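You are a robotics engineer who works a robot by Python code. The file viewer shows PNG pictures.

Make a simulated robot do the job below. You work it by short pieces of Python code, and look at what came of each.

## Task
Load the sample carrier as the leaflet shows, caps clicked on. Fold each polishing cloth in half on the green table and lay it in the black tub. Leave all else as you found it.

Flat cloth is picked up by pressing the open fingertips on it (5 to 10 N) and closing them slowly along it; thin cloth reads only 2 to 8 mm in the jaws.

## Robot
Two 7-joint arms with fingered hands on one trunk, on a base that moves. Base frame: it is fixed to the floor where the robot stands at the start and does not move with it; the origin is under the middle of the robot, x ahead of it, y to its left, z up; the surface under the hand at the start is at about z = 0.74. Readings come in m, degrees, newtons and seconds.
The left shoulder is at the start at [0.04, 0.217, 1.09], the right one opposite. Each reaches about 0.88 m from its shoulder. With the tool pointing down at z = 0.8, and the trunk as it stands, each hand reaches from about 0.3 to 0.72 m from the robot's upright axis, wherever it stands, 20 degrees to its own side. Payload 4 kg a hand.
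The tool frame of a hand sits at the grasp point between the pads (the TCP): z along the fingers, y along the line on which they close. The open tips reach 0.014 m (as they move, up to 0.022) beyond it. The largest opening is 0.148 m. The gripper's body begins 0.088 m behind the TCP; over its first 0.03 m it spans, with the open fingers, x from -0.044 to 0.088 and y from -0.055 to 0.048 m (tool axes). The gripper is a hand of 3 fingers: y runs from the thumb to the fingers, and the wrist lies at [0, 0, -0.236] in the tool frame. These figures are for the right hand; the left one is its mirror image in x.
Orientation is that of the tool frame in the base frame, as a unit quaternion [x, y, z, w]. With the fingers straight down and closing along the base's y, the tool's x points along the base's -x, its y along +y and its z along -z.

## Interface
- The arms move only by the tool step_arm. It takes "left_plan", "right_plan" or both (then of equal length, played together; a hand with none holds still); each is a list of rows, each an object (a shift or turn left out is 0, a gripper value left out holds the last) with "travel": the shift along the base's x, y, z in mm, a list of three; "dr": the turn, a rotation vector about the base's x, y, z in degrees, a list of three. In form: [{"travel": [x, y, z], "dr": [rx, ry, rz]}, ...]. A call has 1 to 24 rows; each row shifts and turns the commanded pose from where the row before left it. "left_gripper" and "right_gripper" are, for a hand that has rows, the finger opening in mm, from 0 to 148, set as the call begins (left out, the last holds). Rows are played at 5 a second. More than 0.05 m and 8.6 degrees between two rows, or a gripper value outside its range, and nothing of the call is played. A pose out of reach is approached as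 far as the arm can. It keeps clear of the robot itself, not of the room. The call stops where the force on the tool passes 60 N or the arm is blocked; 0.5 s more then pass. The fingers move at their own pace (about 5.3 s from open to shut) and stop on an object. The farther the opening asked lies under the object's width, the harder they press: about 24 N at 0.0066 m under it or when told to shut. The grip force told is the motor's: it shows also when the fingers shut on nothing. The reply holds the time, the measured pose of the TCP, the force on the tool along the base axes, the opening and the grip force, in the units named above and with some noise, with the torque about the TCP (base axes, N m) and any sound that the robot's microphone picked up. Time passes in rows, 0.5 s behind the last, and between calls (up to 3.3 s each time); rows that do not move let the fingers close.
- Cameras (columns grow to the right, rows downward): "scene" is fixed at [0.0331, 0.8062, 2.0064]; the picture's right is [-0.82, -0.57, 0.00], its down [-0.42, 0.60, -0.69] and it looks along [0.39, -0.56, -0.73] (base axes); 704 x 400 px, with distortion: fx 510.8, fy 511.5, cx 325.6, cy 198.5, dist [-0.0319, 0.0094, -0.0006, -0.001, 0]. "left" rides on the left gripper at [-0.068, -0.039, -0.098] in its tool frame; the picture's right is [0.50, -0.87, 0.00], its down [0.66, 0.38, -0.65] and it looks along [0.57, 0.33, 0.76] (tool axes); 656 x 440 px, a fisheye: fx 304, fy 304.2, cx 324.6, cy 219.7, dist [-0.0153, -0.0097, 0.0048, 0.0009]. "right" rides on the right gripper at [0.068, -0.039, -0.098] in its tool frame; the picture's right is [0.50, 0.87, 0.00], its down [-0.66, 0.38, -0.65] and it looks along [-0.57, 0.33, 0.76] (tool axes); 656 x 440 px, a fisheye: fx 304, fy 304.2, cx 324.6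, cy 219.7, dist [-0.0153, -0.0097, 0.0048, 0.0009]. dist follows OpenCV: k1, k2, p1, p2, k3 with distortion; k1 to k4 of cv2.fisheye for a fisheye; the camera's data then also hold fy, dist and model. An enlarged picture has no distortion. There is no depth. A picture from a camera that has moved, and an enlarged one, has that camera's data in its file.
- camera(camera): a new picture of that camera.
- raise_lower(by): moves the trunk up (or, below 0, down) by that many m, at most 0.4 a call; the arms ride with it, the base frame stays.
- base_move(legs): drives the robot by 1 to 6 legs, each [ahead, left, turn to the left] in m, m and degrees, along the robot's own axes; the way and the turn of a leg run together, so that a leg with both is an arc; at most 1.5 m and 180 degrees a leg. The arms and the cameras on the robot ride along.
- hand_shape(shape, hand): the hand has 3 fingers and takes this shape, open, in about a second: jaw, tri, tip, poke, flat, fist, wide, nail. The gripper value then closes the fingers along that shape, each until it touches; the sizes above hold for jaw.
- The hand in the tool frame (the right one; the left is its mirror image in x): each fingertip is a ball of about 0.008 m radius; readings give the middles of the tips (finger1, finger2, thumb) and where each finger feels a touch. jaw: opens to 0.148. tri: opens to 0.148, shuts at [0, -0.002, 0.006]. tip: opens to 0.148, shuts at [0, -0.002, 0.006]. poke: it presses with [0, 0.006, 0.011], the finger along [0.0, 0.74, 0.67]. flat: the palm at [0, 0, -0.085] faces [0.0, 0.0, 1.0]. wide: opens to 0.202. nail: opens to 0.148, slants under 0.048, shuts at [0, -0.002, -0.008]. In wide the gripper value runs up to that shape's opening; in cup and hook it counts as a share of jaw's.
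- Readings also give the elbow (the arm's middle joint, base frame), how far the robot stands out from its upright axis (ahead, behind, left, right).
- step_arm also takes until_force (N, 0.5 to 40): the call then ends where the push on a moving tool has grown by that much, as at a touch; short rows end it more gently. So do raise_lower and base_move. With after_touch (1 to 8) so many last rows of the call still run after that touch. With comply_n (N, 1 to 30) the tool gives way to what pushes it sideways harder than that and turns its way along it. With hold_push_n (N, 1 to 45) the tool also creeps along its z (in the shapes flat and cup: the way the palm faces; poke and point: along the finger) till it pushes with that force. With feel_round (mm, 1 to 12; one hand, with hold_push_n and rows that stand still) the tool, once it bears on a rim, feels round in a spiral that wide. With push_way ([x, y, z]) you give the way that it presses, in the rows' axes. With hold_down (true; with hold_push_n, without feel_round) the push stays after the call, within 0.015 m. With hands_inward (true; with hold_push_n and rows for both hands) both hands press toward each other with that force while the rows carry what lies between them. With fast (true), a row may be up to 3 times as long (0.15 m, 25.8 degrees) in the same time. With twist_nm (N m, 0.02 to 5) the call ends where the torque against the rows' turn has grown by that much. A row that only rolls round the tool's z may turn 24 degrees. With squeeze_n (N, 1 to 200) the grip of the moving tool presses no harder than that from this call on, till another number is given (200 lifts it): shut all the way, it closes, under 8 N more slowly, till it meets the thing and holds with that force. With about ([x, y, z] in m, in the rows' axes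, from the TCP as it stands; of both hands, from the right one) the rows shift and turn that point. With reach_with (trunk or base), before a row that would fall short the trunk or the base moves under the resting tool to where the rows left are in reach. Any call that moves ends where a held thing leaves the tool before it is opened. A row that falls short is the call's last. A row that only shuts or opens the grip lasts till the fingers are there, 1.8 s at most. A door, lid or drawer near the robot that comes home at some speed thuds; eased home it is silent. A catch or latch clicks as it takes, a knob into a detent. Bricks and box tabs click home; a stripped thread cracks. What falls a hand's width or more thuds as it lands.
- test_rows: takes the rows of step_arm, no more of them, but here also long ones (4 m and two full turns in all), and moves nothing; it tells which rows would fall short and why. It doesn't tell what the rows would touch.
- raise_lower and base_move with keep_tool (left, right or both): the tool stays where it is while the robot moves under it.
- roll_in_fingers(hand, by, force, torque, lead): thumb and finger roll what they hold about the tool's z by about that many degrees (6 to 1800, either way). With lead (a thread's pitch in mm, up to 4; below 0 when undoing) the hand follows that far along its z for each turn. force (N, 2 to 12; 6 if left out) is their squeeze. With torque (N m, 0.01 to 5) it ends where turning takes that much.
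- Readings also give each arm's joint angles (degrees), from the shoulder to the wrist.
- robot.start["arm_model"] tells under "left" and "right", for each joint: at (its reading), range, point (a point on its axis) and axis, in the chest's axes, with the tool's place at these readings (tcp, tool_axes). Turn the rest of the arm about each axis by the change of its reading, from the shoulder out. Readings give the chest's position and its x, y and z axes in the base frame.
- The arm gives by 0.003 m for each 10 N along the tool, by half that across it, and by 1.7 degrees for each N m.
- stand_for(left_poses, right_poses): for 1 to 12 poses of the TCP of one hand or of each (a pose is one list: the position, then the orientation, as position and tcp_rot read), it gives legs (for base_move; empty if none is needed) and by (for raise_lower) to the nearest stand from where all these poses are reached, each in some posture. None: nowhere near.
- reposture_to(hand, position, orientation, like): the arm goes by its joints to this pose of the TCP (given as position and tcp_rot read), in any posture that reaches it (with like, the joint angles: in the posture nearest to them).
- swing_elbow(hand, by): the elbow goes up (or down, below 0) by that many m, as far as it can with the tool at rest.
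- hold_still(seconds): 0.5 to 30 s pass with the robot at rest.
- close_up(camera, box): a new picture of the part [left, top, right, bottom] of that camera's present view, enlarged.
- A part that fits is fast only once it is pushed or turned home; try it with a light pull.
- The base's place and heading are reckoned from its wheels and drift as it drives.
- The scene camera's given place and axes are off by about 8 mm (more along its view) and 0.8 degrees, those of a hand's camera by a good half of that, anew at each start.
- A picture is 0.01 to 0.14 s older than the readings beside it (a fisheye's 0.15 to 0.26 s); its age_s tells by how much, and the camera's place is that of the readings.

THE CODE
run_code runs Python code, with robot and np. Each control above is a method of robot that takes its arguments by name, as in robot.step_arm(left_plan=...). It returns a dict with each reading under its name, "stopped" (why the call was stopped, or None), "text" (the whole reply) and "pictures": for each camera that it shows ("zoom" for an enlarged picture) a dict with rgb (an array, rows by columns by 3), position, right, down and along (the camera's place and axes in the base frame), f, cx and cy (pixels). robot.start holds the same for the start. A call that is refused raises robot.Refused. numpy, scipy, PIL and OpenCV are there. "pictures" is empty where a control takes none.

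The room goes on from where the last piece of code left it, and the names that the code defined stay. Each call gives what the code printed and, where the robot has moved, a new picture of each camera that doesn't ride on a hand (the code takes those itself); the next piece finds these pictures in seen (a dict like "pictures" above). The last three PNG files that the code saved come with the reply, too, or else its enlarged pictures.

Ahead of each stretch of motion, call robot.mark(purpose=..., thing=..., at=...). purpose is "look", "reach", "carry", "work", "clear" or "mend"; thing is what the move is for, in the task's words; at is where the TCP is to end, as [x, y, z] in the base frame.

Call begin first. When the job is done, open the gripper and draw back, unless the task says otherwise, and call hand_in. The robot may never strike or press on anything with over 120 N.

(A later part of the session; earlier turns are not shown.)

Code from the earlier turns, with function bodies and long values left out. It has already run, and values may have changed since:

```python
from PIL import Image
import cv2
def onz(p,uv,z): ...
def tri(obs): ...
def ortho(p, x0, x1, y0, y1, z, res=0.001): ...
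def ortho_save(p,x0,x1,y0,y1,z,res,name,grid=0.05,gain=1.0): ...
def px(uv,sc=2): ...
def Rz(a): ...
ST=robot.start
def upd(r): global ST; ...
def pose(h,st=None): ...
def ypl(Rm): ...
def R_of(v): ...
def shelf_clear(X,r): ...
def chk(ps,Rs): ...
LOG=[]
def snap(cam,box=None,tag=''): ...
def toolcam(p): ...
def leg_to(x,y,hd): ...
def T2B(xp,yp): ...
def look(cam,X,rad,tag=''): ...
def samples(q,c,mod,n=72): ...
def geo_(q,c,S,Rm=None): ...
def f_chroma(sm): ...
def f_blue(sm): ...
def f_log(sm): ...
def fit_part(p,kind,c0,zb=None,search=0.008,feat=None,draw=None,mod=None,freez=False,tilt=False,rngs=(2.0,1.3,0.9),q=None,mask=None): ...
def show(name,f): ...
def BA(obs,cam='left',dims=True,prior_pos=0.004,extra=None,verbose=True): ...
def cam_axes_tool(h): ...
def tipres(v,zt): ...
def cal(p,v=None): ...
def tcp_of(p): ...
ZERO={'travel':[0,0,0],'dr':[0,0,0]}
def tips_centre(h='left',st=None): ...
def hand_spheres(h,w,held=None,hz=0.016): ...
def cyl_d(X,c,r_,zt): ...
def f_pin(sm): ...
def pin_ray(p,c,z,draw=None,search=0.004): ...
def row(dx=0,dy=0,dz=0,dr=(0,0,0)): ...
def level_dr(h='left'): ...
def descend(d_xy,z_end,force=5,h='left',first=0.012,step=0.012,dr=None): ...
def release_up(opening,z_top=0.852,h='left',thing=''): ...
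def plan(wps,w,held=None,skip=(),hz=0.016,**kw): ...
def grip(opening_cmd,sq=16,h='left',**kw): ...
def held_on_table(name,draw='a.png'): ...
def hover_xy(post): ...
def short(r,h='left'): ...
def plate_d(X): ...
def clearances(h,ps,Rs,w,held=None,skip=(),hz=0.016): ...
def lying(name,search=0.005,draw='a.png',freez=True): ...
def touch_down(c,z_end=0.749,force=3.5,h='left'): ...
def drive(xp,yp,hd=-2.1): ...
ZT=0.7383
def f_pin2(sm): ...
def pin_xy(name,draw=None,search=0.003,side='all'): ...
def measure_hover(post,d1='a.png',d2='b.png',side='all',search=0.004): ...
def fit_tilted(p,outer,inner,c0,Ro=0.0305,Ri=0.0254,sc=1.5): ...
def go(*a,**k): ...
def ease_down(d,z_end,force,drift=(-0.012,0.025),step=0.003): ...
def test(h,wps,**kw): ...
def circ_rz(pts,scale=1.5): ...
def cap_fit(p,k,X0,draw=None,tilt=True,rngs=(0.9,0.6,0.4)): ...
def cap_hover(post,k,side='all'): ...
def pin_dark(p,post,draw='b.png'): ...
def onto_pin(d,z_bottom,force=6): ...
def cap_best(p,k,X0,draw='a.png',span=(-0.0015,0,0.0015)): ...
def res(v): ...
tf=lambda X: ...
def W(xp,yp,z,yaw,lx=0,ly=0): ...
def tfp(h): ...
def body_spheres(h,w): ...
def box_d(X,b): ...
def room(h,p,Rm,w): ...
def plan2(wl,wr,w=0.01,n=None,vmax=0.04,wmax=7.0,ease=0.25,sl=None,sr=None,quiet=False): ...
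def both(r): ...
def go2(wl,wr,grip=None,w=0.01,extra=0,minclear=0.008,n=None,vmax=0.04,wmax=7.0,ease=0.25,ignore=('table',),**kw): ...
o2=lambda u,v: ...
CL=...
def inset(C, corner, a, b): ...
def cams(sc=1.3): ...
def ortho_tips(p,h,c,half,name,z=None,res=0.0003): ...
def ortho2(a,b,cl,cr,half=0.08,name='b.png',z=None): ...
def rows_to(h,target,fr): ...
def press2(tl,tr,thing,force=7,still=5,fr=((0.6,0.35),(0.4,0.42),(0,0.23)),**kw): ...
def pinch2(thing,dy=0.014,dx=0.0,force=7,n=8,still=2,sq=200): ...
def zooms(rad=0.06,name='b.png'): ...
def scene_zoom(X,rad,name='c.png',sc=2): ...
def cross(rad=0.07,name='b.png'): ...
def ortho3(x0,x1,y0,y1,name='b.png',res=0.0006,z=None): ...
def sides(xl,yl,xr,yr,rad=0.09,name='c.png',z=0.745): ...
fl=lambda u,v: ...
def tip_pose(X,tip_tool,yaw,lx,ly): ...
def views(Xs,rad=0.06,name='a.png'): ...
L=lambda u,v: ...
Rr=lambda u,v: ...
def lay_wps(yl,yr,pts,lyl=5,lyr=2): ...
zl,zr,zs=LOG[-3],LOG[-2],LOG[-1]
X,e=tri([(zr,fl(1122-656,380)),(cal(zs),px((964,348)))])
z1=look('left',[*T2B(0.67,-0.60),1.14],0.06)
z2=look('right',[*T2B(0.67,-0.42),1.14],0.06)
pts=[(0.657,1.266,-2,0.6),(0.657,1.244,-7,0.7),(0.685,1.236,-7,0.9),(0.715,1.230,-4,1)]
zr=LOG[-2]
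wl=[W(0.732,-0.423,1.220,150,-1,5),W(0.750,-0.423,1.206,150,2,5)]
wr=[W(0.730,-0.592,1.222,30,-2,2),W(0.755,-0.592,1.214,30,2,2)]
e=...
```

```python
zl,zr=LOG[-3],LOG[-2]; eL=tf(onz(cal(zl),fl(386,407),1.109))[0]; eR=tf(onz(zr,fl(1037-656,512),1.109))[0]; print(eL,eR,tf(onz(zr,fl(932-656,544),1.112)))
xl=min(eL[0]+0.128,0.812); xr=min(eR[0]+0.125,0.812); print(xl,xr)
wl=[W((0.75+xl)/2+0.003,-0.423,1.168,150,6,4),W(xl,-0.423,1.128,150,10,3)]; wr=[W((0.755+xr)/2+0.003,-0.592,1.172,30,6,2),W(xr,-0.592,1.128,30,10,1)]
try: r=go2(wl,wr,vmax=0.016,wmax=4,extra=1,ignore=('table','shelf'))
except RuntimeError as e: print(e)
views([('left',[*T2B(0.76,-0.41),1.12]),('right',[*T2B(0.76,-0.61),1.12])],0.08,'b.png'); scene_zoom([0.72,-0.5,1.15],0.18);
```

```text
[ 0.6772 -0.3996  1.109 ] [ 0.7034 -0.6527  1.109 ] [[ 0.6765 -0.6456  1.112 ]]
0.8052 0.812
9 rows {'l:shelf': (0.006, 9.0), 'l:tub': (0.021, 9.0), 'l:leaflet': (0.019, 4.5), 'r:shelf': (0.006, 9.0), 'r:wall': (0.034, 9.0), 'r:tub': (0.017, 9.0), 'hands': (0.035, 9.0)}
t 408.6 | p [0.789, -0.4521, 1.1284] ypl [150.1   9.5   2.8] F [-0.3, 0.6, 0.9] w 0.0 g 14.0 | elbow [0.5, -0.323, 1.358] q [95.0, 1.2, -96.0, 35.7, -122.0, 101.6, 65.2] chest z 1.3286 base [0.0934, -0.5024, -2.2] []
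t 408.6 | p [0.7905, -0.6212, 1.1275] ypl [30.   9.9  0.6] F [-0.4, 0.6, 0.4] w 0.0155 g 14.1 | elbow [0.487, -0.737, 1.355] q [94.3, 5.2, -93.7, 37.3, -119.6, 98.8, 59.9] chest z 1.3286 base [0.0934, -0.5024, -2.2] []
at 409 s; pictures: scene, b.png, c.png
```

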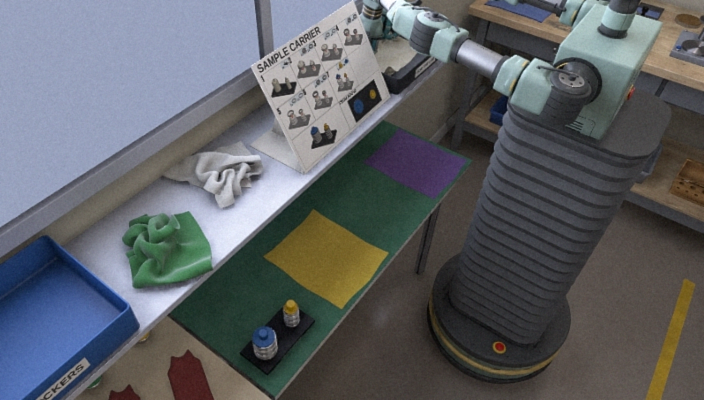

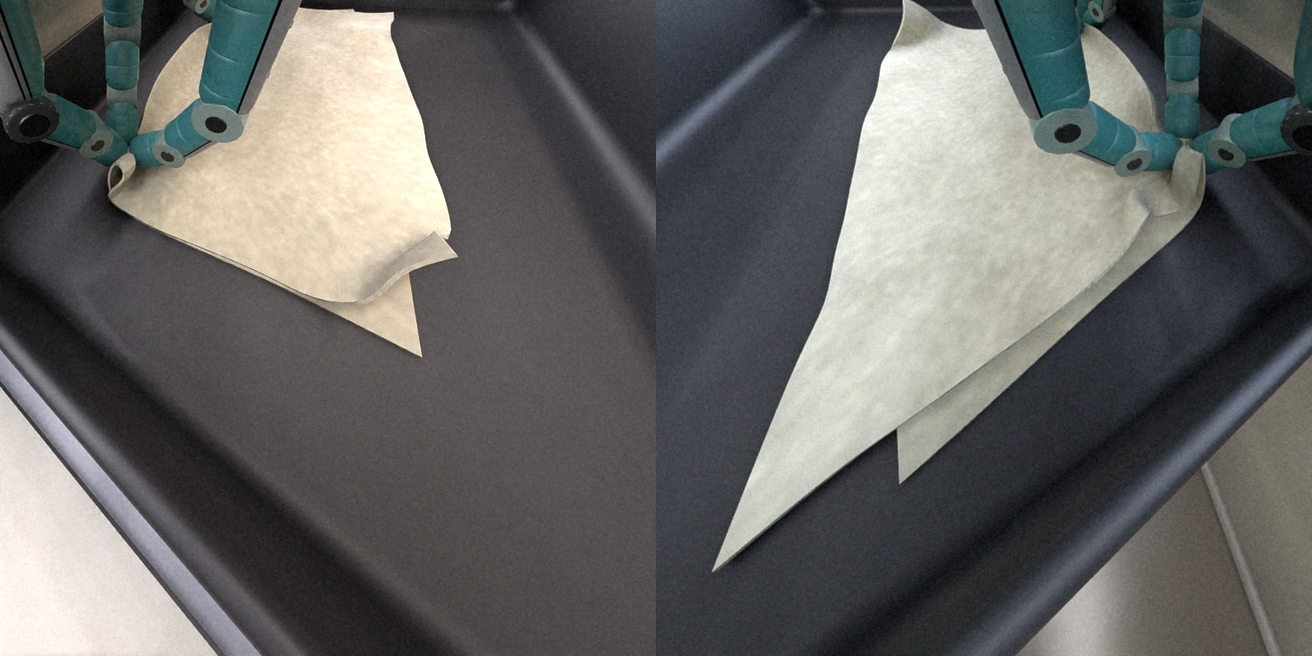

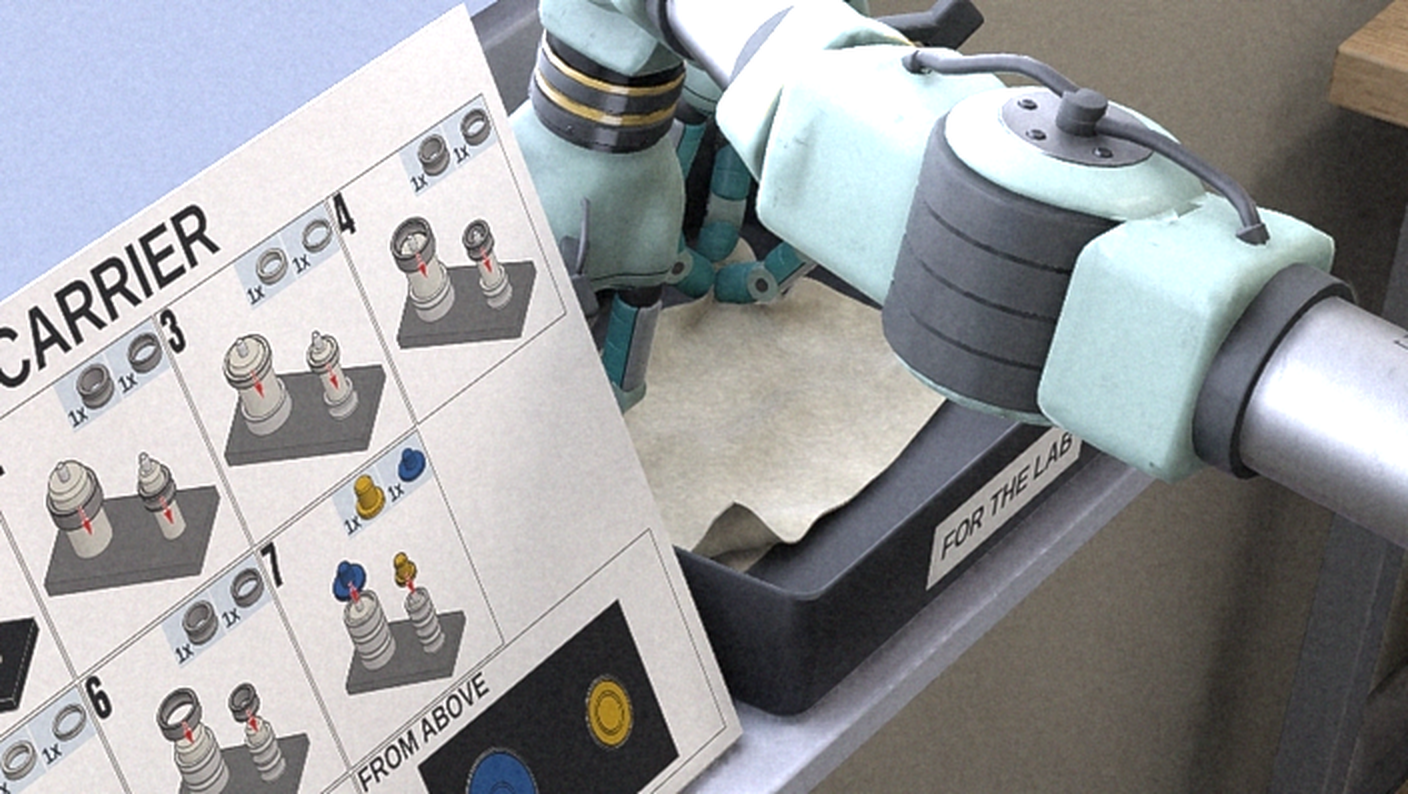

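```python
robot.mark(purpose='clear',thing='beige polishing cloth',at=[*T2B(0.49,-0.41),1.22])
wl=[W(0.803,-0.424,1.155,150,10,4),W(0.775,-0.425,1.20,150,11,4),W(0.70,-0.422,1.228,150,10,2)]; wr=[W(0.81,-0.592,1.155,30,10,1),W(0.78,-0.593,1.20,30,11,1),W(0.70,-0.594,1.228,30,10,0)]
rl,rr,c=plan2(wl,wr,w=0.034,vmax=0.03)
assert all(v[0]>0.008 for k,v in c.items() if 'shelf' not in k)
a_=dict(left_plan=[ZERO]+rl+[ZERO],right_plan=[ZERO]+rr+[ZERO]); print(robot.test_rows(**a_)['text'][:30])
r=upd(robot.step_arm(**a_,left_gripper=34,right_gripper=34)); both(r)
a,b=cams(); ortho3(0.58,0.88,-0.72,-0.35,z=1.111); scene_zoom([0.72,-0.5,1.15],0.18);
```

```text
8 rows {'l:shelf': (0.004, 0.0), 'l:tub': (0.021, 0.0), 'l:leaflet': (0.02, 3.0), 'r:shelf': (0.003, 0.0), 'r:wall': (0.033, 0.0), 'r:tub': (0.017, 0.0), 'hands': (0.033, 2.0)}
every row is in reach
left fin
t 412.3 | p [0.6839, -0.4477, 1.2283] ypl [150.   10.3   2.2] F [0.4, 0.2, 0.7] w 0.0344 g 0.1 | elbow [0.484, -0.223, 1.426] q [105.9, 16.8, -91.6, 77.4, -123.9, 114.2, 84.7] chest z 1.328 base [0.0934, -0.5024, -2.2] []
t 412.3 | p [0.6772, -0.6193, 1.2279] ypl [30.1 10.2  0.1] F [0.0, 0.4, -0.9] w 0.0355 g 0.1 | elbow [0.458, -0.836, 1.417] q [104.5, 21.2, -89.1, 80.2, -123.6, 113.1, 79.9] chest z 1.328 base [0.0934, -0.5024, -2.2] []
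at 412 s; pictures: scene, a.png, b.png, c.png
```

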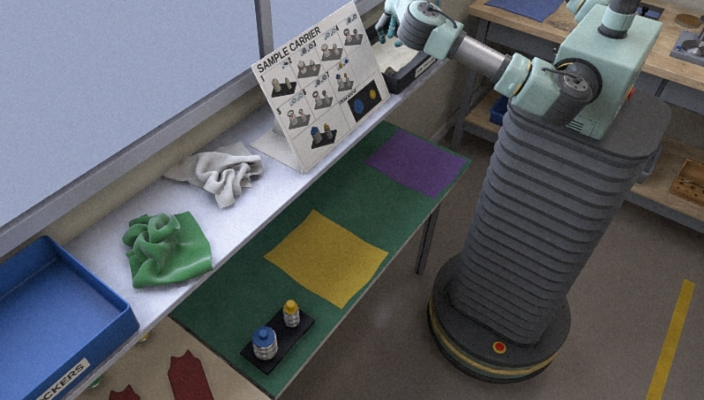

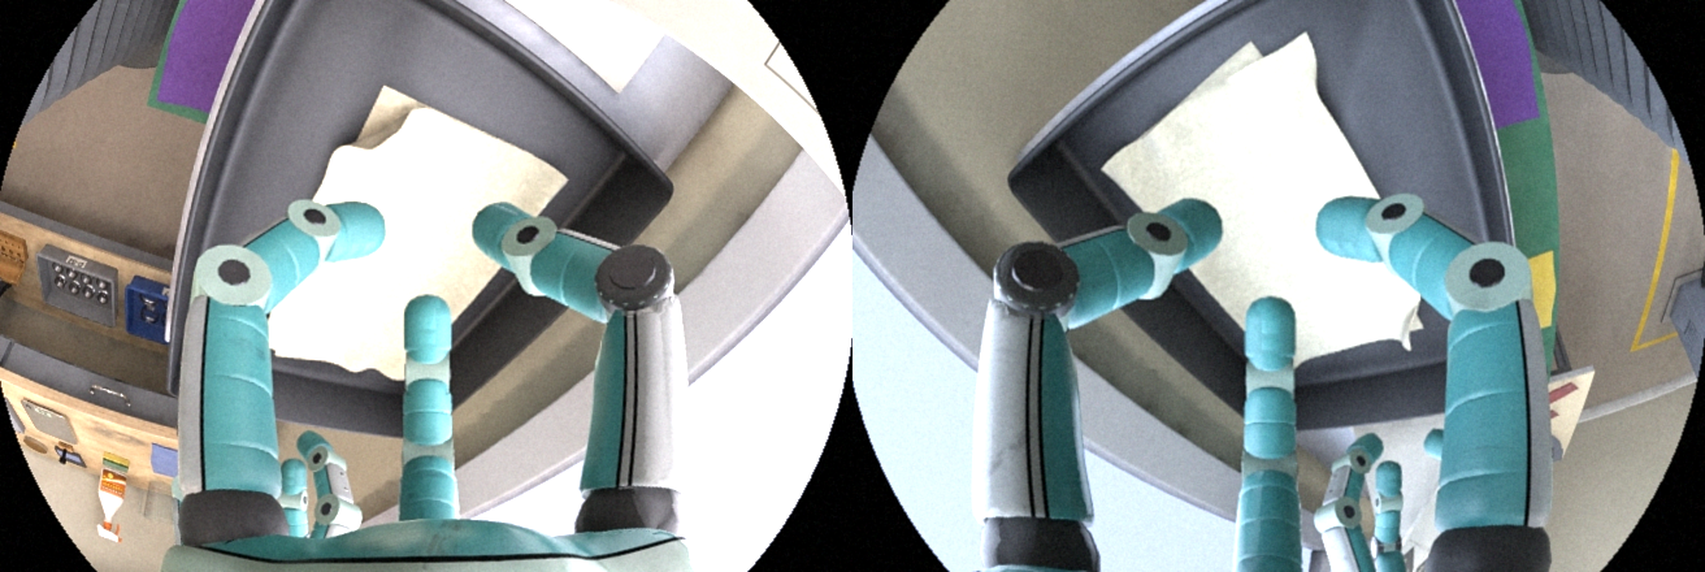

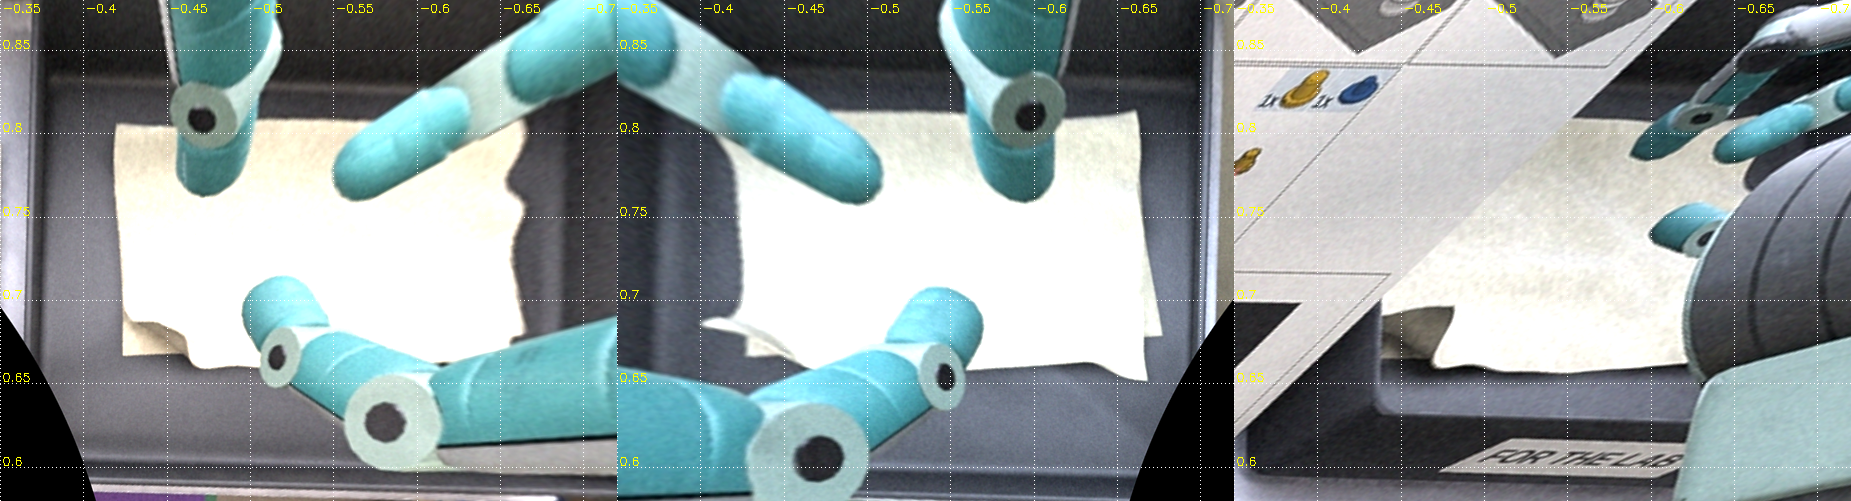

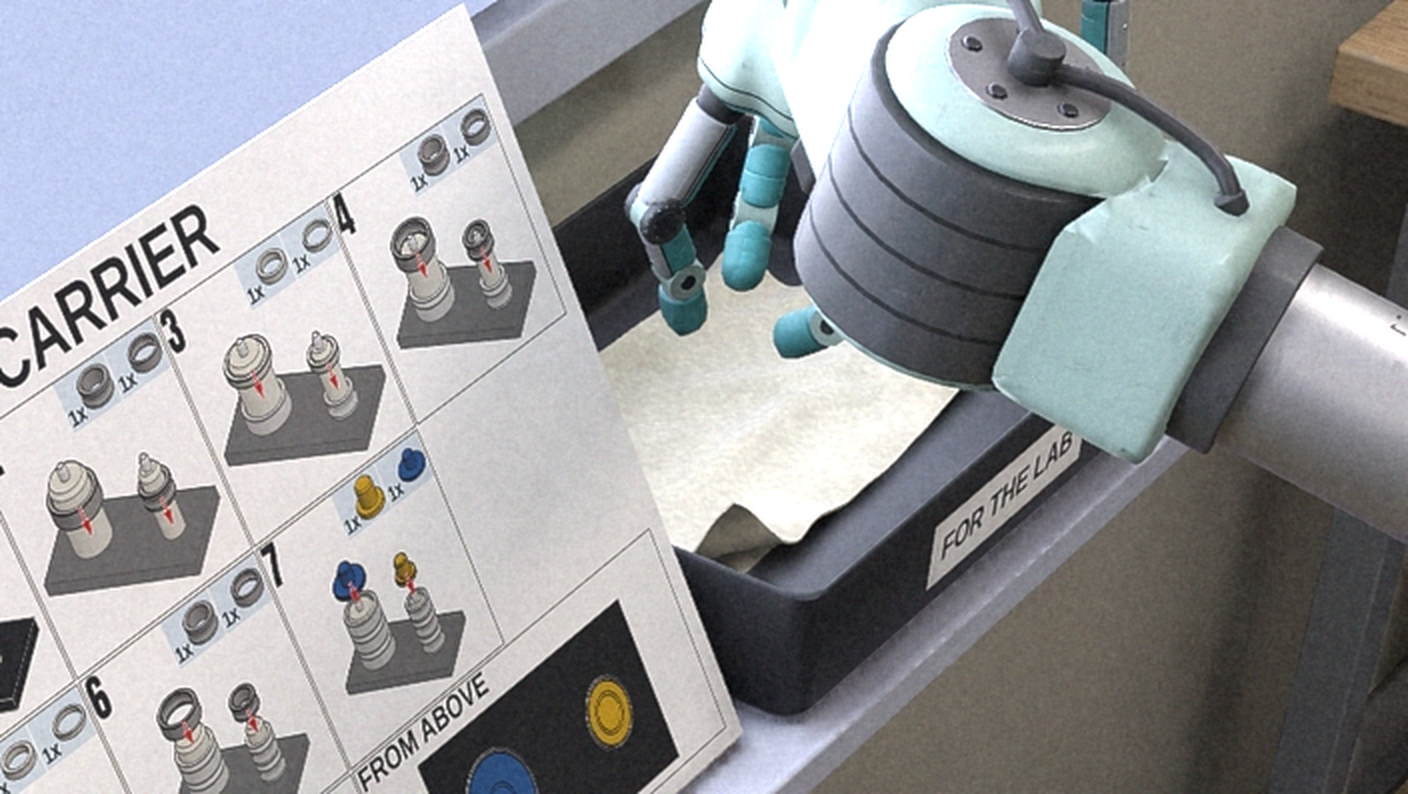

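```python
import inspect
a,b=cams()
p=robot.camera(camera='scene')['pictures']['scene']; Image.fromarray(p['rgb']).resize((1408,800),Image.LANCZOS).save('c.png')
pz=look('scene',[0.57,-0.4,ZT],0.35); ortho_save(cal(pz),0.35,0.80,-0.72,-0.05,ZT+0.002,0.0008,'b.png',grid=0.05,gain=1.35)
print(tfp('left'),tfp('right'),pose('left')[0],pose('right')[0])
```

```text
[ 0.6998 -0.4223  1.2283] [ 0.6994 -0.5941  1.2279] [ 0.6839 -0.4477  1.2283] [ 0.6772 -0.6193  1.2279]
at 412 s; pictures: a.png, c.png, b.png
```

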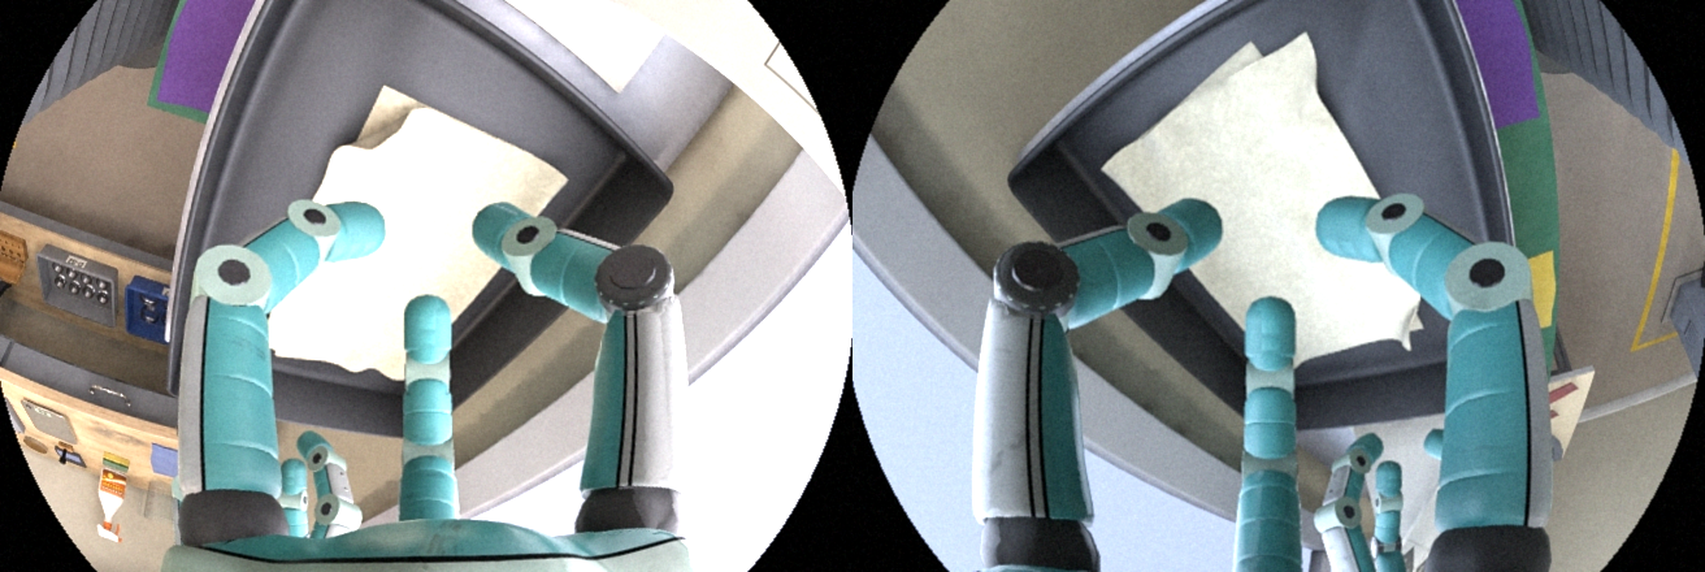

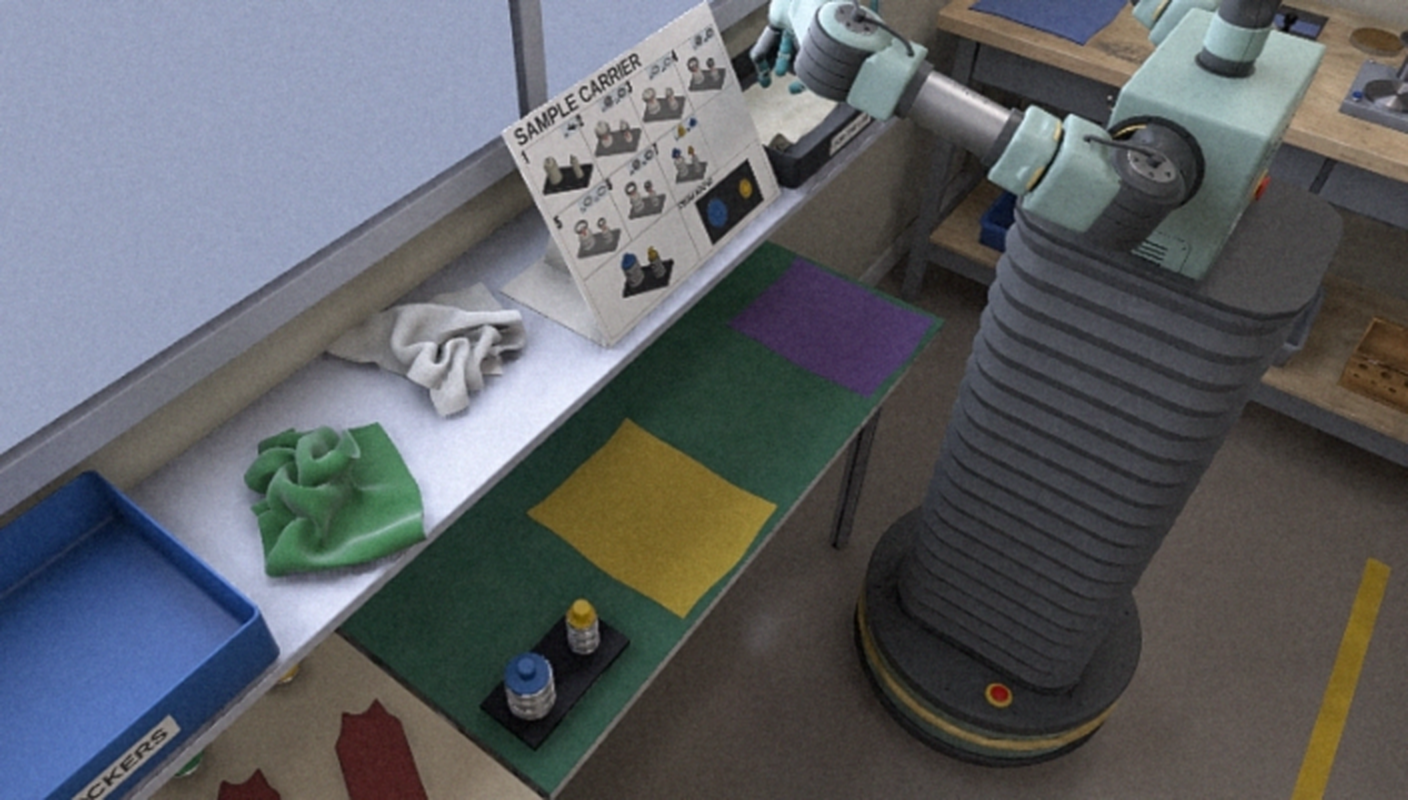

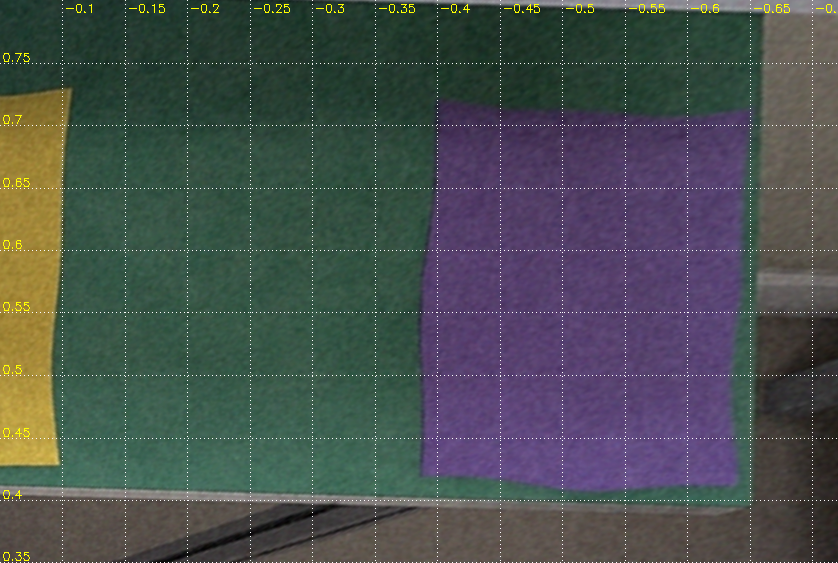

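```python
wl=[W(0.60,-0.418,1.232,150,10,0),W(0.495,-0.413,1.215,150,11,0)]; wr=[W(0.60,-0.589,1.232,30,10,0),W(0.495,-0.583,1.215,30,11,0)]
rl,rr,c=plan2(wl,wr,w=0.048)
print(robot.test_rows(left_plan=rl,right_plan=rr)['text'])
# clearance on the way down
for dz in np.arange(0,0.35,0.05):
    o=room('left',np.array(wl[-1][:3])-[0,0,dz],R_of(wl[-1][3:]),0.048)[0]; o2=room('right',np.array(wr[-1][:3])-[0,0,dz],R_of(wr[-1][3:]),0.048)[0]
    print(round(dz,2),round(o['shelf'],3),round(o2['shelf'],3),round(o['leaflet'],3),round(o['tub'],3))
```

```text
7 rows {'l:leaflet': (0.038, 0.0), 'hands': (0.037, 0.0)}
every row is in reach
left fingertips at the last pose, as now bent (base frame): [[0.456, -0.43, 1.204], [0.492, -0.452, 1.211], [0.493, -0.409, 1.211]]
right fingertips at the last pose, as now bent (base frame): [[0.449, -0.601, 1.204], [0.486, -0.579, 1.211], [0.486, -0.623, 1.212]]
0.0 0.121 0.121 0.153 0.106
0.05 0.084 0.084 0.131 0.092
0.1 0.064 0.064 0.114 0.083
0.15 0.056 0.056 0.1 0.083
0.2 0.058 0.058 0.107 0.088
0.25 0.061 0.061 0.125 0.092
0.3 0.076 0.076 0.14 0.109
at 412 s; pictures: scene
```

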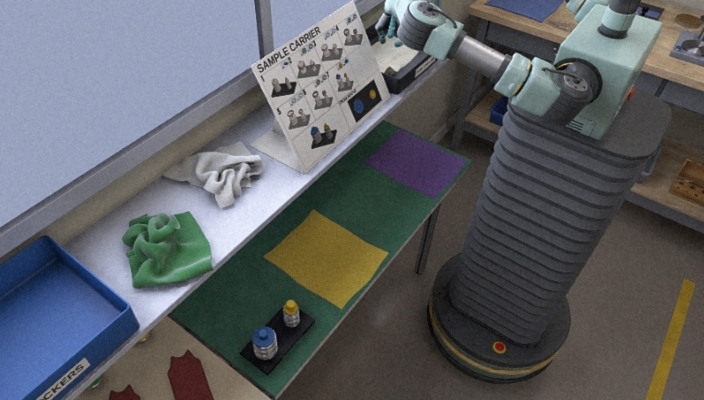

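```python
robot.mark(purpose='reach',thing='purple polishing cloth',at=[wl[-1][0],wl[-1][1],0.87])
r=go2(wl,wr,grip=48,w=0.048)
r=upd(robot.raise_lower(by=-0.345)); both(r); print(r['stopped'])
a,b=cams()
ortho3(0.38,0.78,-0.70,-0.35,res=0.0007)
```

```text
7 rows {'l:leaflet': (0.038, 0.0), 'hands': (0.037, 0.0)}
t 414.2 | p [0.4794, -0.4305, 1.2142] ypl [149.8  11.   -0.2] F [0.2, 0.4, 0.5] w 0.0474 g 0.0 | elbow [0.468, -0.155, 1.412] q [103.5, 27.8, -80.0, 127.9, -122.9, 120.7, 121.4] chest z 1.328 base [0.0934, -0.5024, -2.2] []
t 414.2 | p [0.4727, -0.6007, 1.215] ypl [29.4 10.9  0.1] F [0.5, 0.6, -0.8] w 0.0488 g 0.0 | elbow [0.443, -0.877, 1.409] q [102.7, 27.9, -78.9, 128.0, -123.2, 121.1, 117.8] chest z 1.328 base [0.0934, -0.5024, -2.2] []
t 419.1 | p [0.4787, -0.4309, 0.8705] ypl [149.8  10.9  -0.2] F [-0.5, 1.0, 1.4] w 0.0474 g 0.0 | elbow [0.469, -0.156, 1.067] q [103.0, 27.7, -79.7, 127.7, -123.4, 121.2, 121.0] chest z 0.9855 base [0.0934, -0.5024, -2.2] []
t 419.1 | p [0.4717, -0.6006, 0.8719] ypl [29.6 10.7  0.2] F [-0.5, 0.5, -0.8] w 0.0488 g 0.0 | elbow [0.443, -0.877, 1.066] q [102.6, 27.9, -78.9, 127.8, -123.2, 121.1, 117.6] chest z 0.9855 base [0.0934, -0.5024, -2.2] []
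None
at 419 s; pictures: scene, a.png, b.png
```

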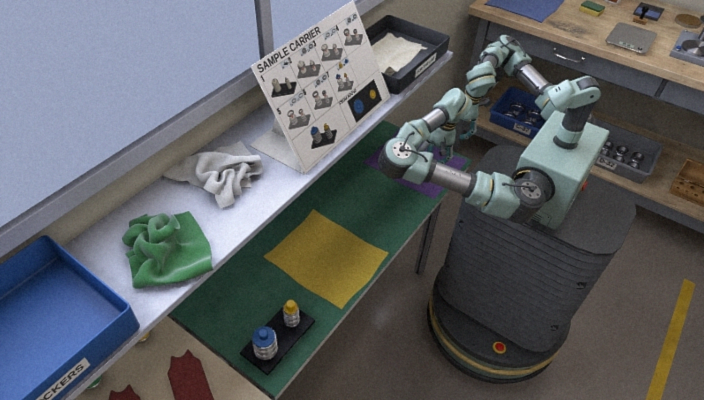

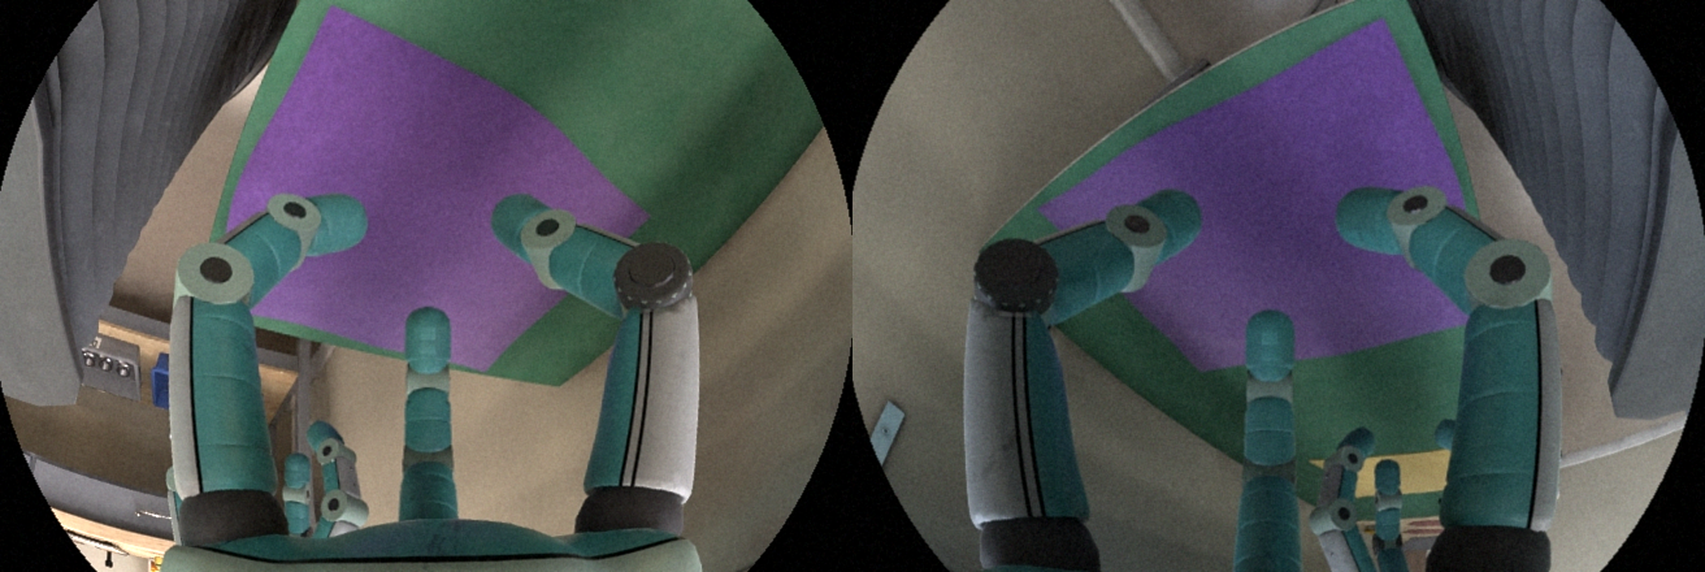

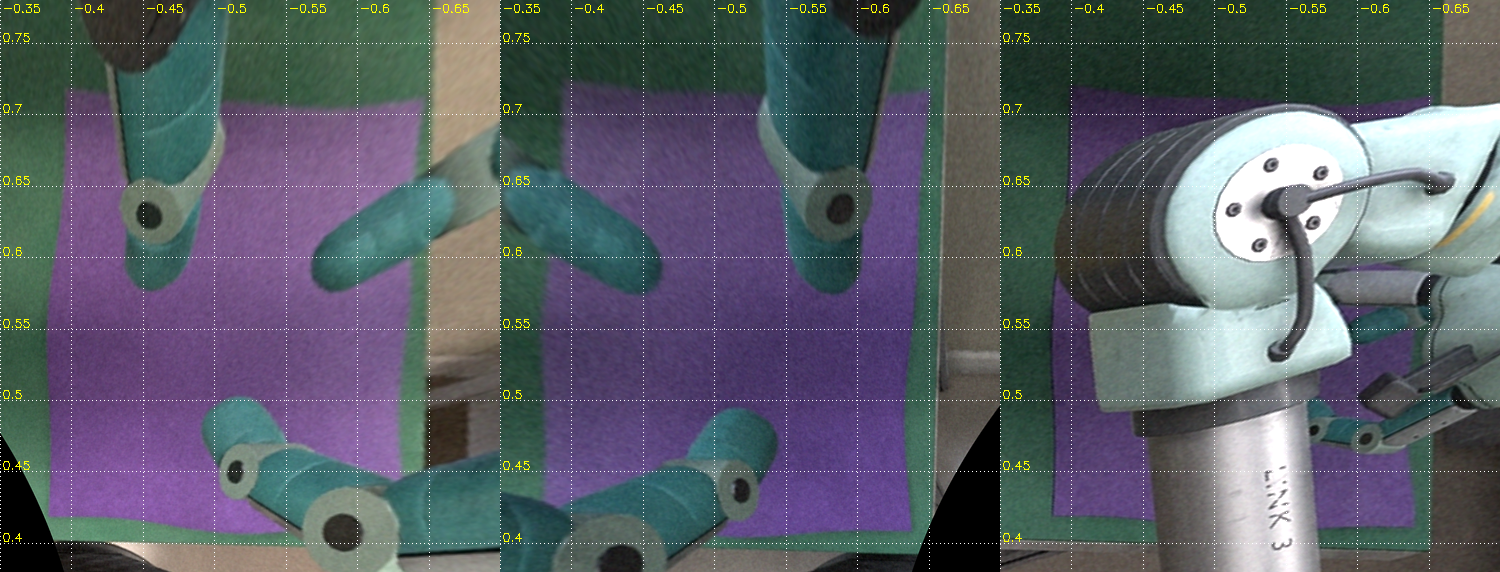

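```python
def outline_img(cam,x0,x1,y0,y1,res=0.0003):
    p=look(cam,[(x0+x1)/2,(y0+y1)/2,ZT+0.002],0.55*max(x1-x0,y1-y0))
    return ortho(cal(p),x0,x1,y0,y1,ZT+0.002,res).astype(float)
from scipy import ndimage as ndi
def edge_profile(im,axis):
    s=(im[...,0]+im[...,2])/2-im[...,1]; s=ndi.gaussian_filter(s,2)
    g=np.abs(np.gradient(s,axis=axis)); g=g**4; idx=np.arange(im.shape[axis]); 
    return (g*(idx[None,:] if axis==1 else idx[:,None])).sum(axis)/g.sum(axis)
res=0.0003
prof=[]
for cam,(y0,y1) in (('left',(-0.41,-0.365)),('right',(-0.652,-0.62))):
    acc=[]
    for (x0,x1) in ((0.40,0.58),(0.56,0.74)):
        im=np.mean([outline_img(cam,x0,x1,y0,y1) for _ in range(3)],0); e=edge_profile(im,1)
        acc.append((x1-np.arange(len(e))*res,y1-e*res))
    prof.append(acc)
img=np.full((700,1400,3),255,np.uint8)
for k,acc in enumerate(prof):
    y0=(-0.39,-0.64)[k]
    for xs,ys in acc:
        for x,y in zip(xs,ys):
            cv2.circle(img,(int((x-0.40)*4000),int(175+350*k-(y-y0)*14000)),1,(200,0,0),-1)
for x in np.arange(0.40,0.745,0.01):
    u=int((x-0.4)*4000); img[::5,min(u,1399)]=(0,0,0); cv2.putText(img,'%.2f'%x,(u,350),0,0.35,(0,0,255),1)
Image.fromarray(img).save('a.png')
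```

```text
at 419 s; pictures: a.png
```

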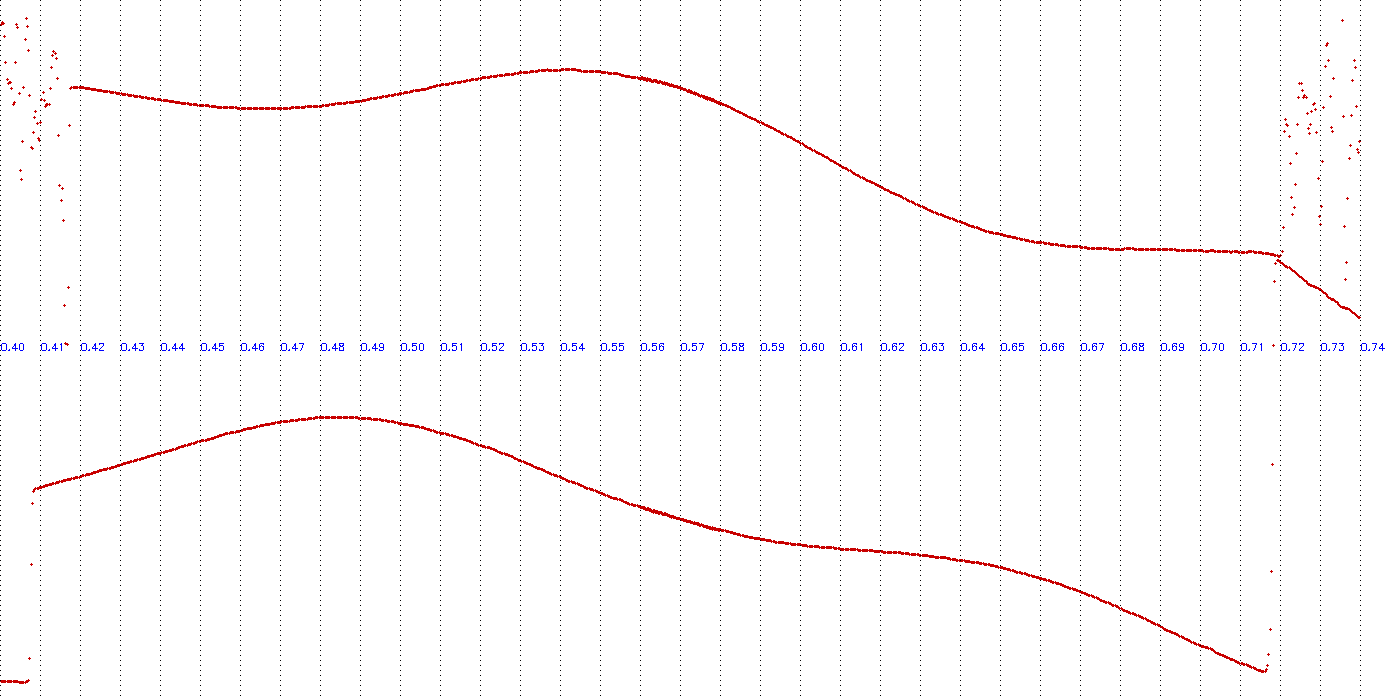

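```python
CL['purple']={'FL':np.array([0.718,-0.396]),'FR':np.array([0.714,-0.648]),'NL':np.array([0.418,-0.384]),'NR':np.array([0.409,-0.637])}
tl=[0.686,-0.434]; tr=[0.681,-0.608]
def under(t,p0,yaw):
    f=lambda x: p0[1]+(t[1]-p0[1])*min(1,(x-p0[0])/(0.62-p0[0]))
    return [[0.52,f(0.52),0.835,yaw,13,0],[0.595,f(0.595),0.808,yaw,20,0],[0.648,t[1],0.79,yaw,13,0],[t[0],t[1],0.779,yaw,2,0]]
wl=under(tl,pose('left')[0],148); wr=under(tr,pose('right')[0],28)
rl,rr,c=plan2(wl,wr,w=0.048)
print(robot.test_rows(left_plan=rl,right_plan=rr)['text'])
```

```text
9 rows {'l:shelf': (0.011, 6.0), 'l:table': (0.025, 9.0), 'l:tub': (0.035, 6.5), 'r:shelf': (0.01, 5.5), 'r:table': (0.025, 9.0), 'r:tub': (0.035, 6.5), 'hands': (0.038, 2.0)}
every row is in reach
left fingertips at the last pose, as now bent (base frame): [[0.655, -0.432, 0.771], [0.702, -0.462, 0.773], [0.704, -0.407, 0.773]]
right fingertips at the last pose, as now bent (base frame): [[0.65, -0.608, 0.77], [0.699, -0.582, 0.772], [0.698, -0.637, 0.773]]
at 419 s; pictures: scene
```

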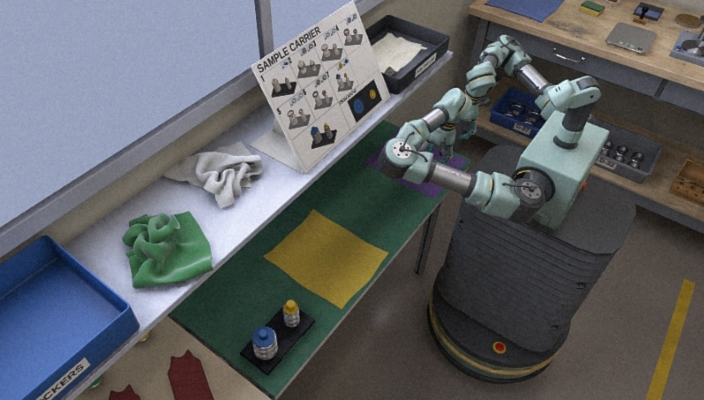

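```python
def under(t,p0,yaw):
    f=lambda x: p0[1]+(t[1]-p0[1])*min(1,(x-p0[0])/(0.62-p0[0]))
    return [[0.52,f(0.52),0.83,yaw,14,0],[0.59,f(0.59),0.797,yaw,19,0],[0.645,t[1],0.781,yaw,13,0],[t[0],t[1],0.773,yaw,2,0]]
wl=under(tl,pose('left')[0],148); wr=under(tr,pose('right')[0],28)
robot.mark(purpose='reach',thing='purple polishing cloth',at=[tl[0],tl[1],0.773])
r=go2(wl,wr,w=0.048,vmax=0.035,minclear=0.012)
a,b=cams(); ortho2(a,b,tl,tr,half=0.07)
```

```text
10 rows {'l:shelf': (0.02, 6.5), 'l:table': (0.018, 8.5), 'r:shelf': (0.019, 6.5), 'r:table': (0.018, 8.5), 'hands': (0.038, 2.0)}
t 422.1 | p [0.6864, -0.4335, 0.7724] ypl [148.    2.1   0.1] F [-0.7, 0.9, -0.1] w 0.0477 g 0.1 | elbow [0.496, -0.217, 1.01] q [94.0, 17.8, -92.4, 72.8, -122.4, 107.7, 80.5] chest z 0.9855 base [0.0934, -0.5024, -2.2] []
t 422.1 | p [0.6821, -0.6078, 0.772] ypl [28.1  2.1 -0.1] F [-0.2, 0.2, 0.3] w 0.0488 g 0.1 | elbow [0.476, -0.811, 1.008] q [93.5, 16.9, -91.7, 71.8, -123.2, 108.1, 80.1] chest z 0.9855 base [0.0934, -0.5024, -2.2] []
at 422 s; pictures: scene, a.png, b.png
```

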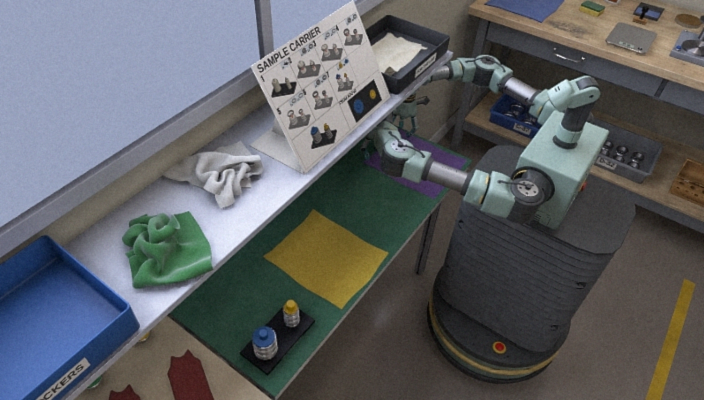

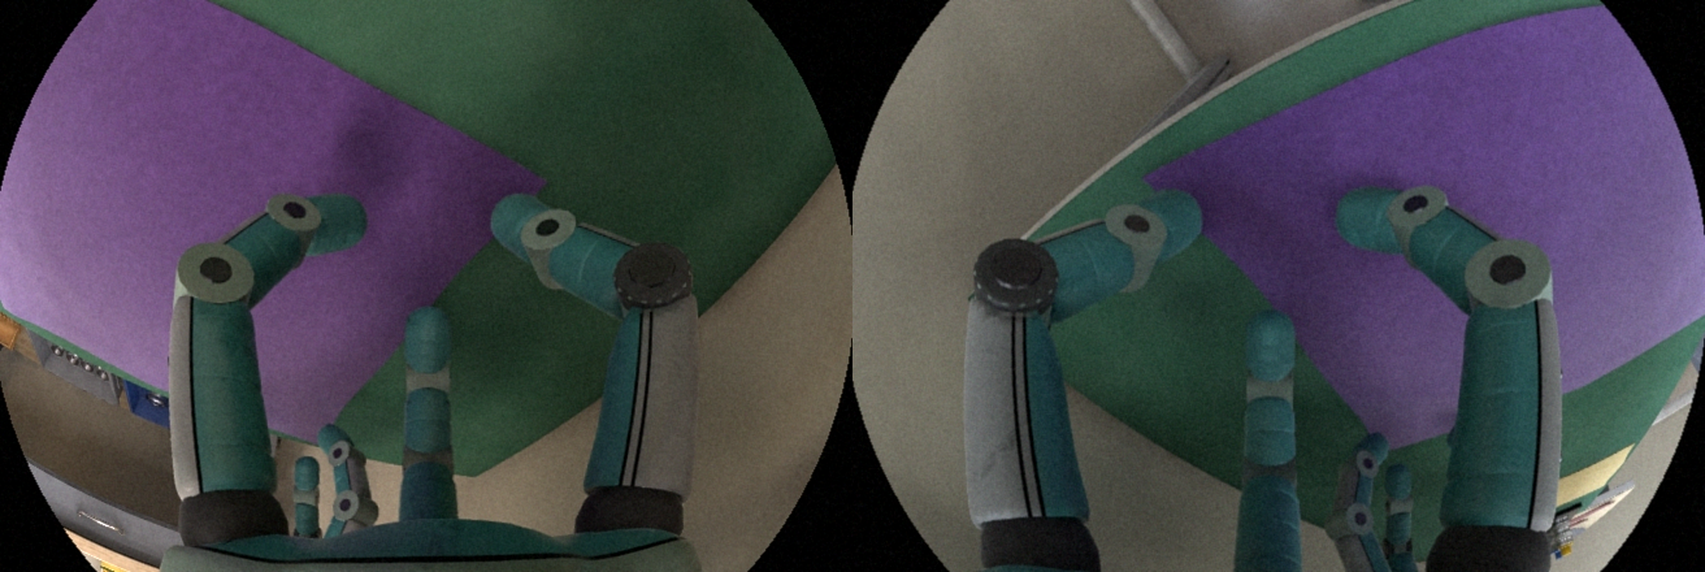

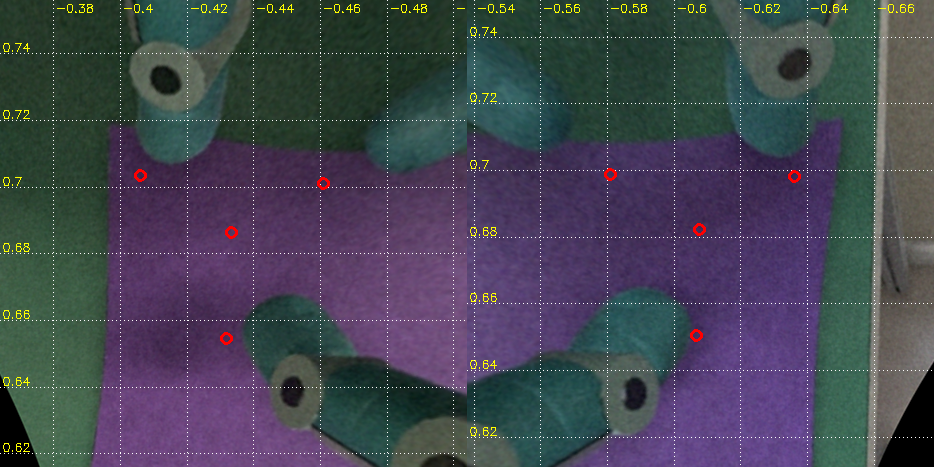

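```python
r=press2([0.6855,-0.434,0.7585,147,0,0],[0.681,-0.6083,0.7585,29,0,0],'purple polishing cloth',force=7,still=4)
a,b=cams(); ortho2(a,b,tl,tr,half=0.07)
print(ST['left_fingertips'],ST['right_fingertips'])
print([l for l in r['text'].split('\n') if 'touch' in l])
```

```text
t 424.1 | p [0.6851, -0.4343, 0.7556] ypl [147.1   0.4  -0.3] F [0.1, 1.1, 8.2] w 0.0474 g 0.1 | elbow [0.497, -0.221, 0.999] q [92.2, 17.1, -92.7, 70.5, -121.6, 106.9, 78.4] chest z 0.9855 base [0.0934, -0.5024, -2.1] []
t 424.1 | p [0.6818, -0.6096, 0.7552] ypl [29.   0.4 -0.4] F [0.0, -0.2, 5.8] w 0.0466 g 0.1 | elbow [0.478, -0.805, 0.998] q [92.1, 16.0, -92.5, 69.1, -122.5, 107.7, 77.6] chest z 0.9855 base [0.0934, -0.5024, -2.1] []
[[-0.0278, 0.0156, 0.0055], [0.028, 0.0158, 0.0055], [-0.0002, -0.0321, 0.0061]] [[0.0251, 0.0138, 0.0052], [-0.0246, 0.0148, 0.0046], [0.0004, -0.0307, 0.0049]]
[]
at 424 s; pictures: scene, a.png, b.png
```

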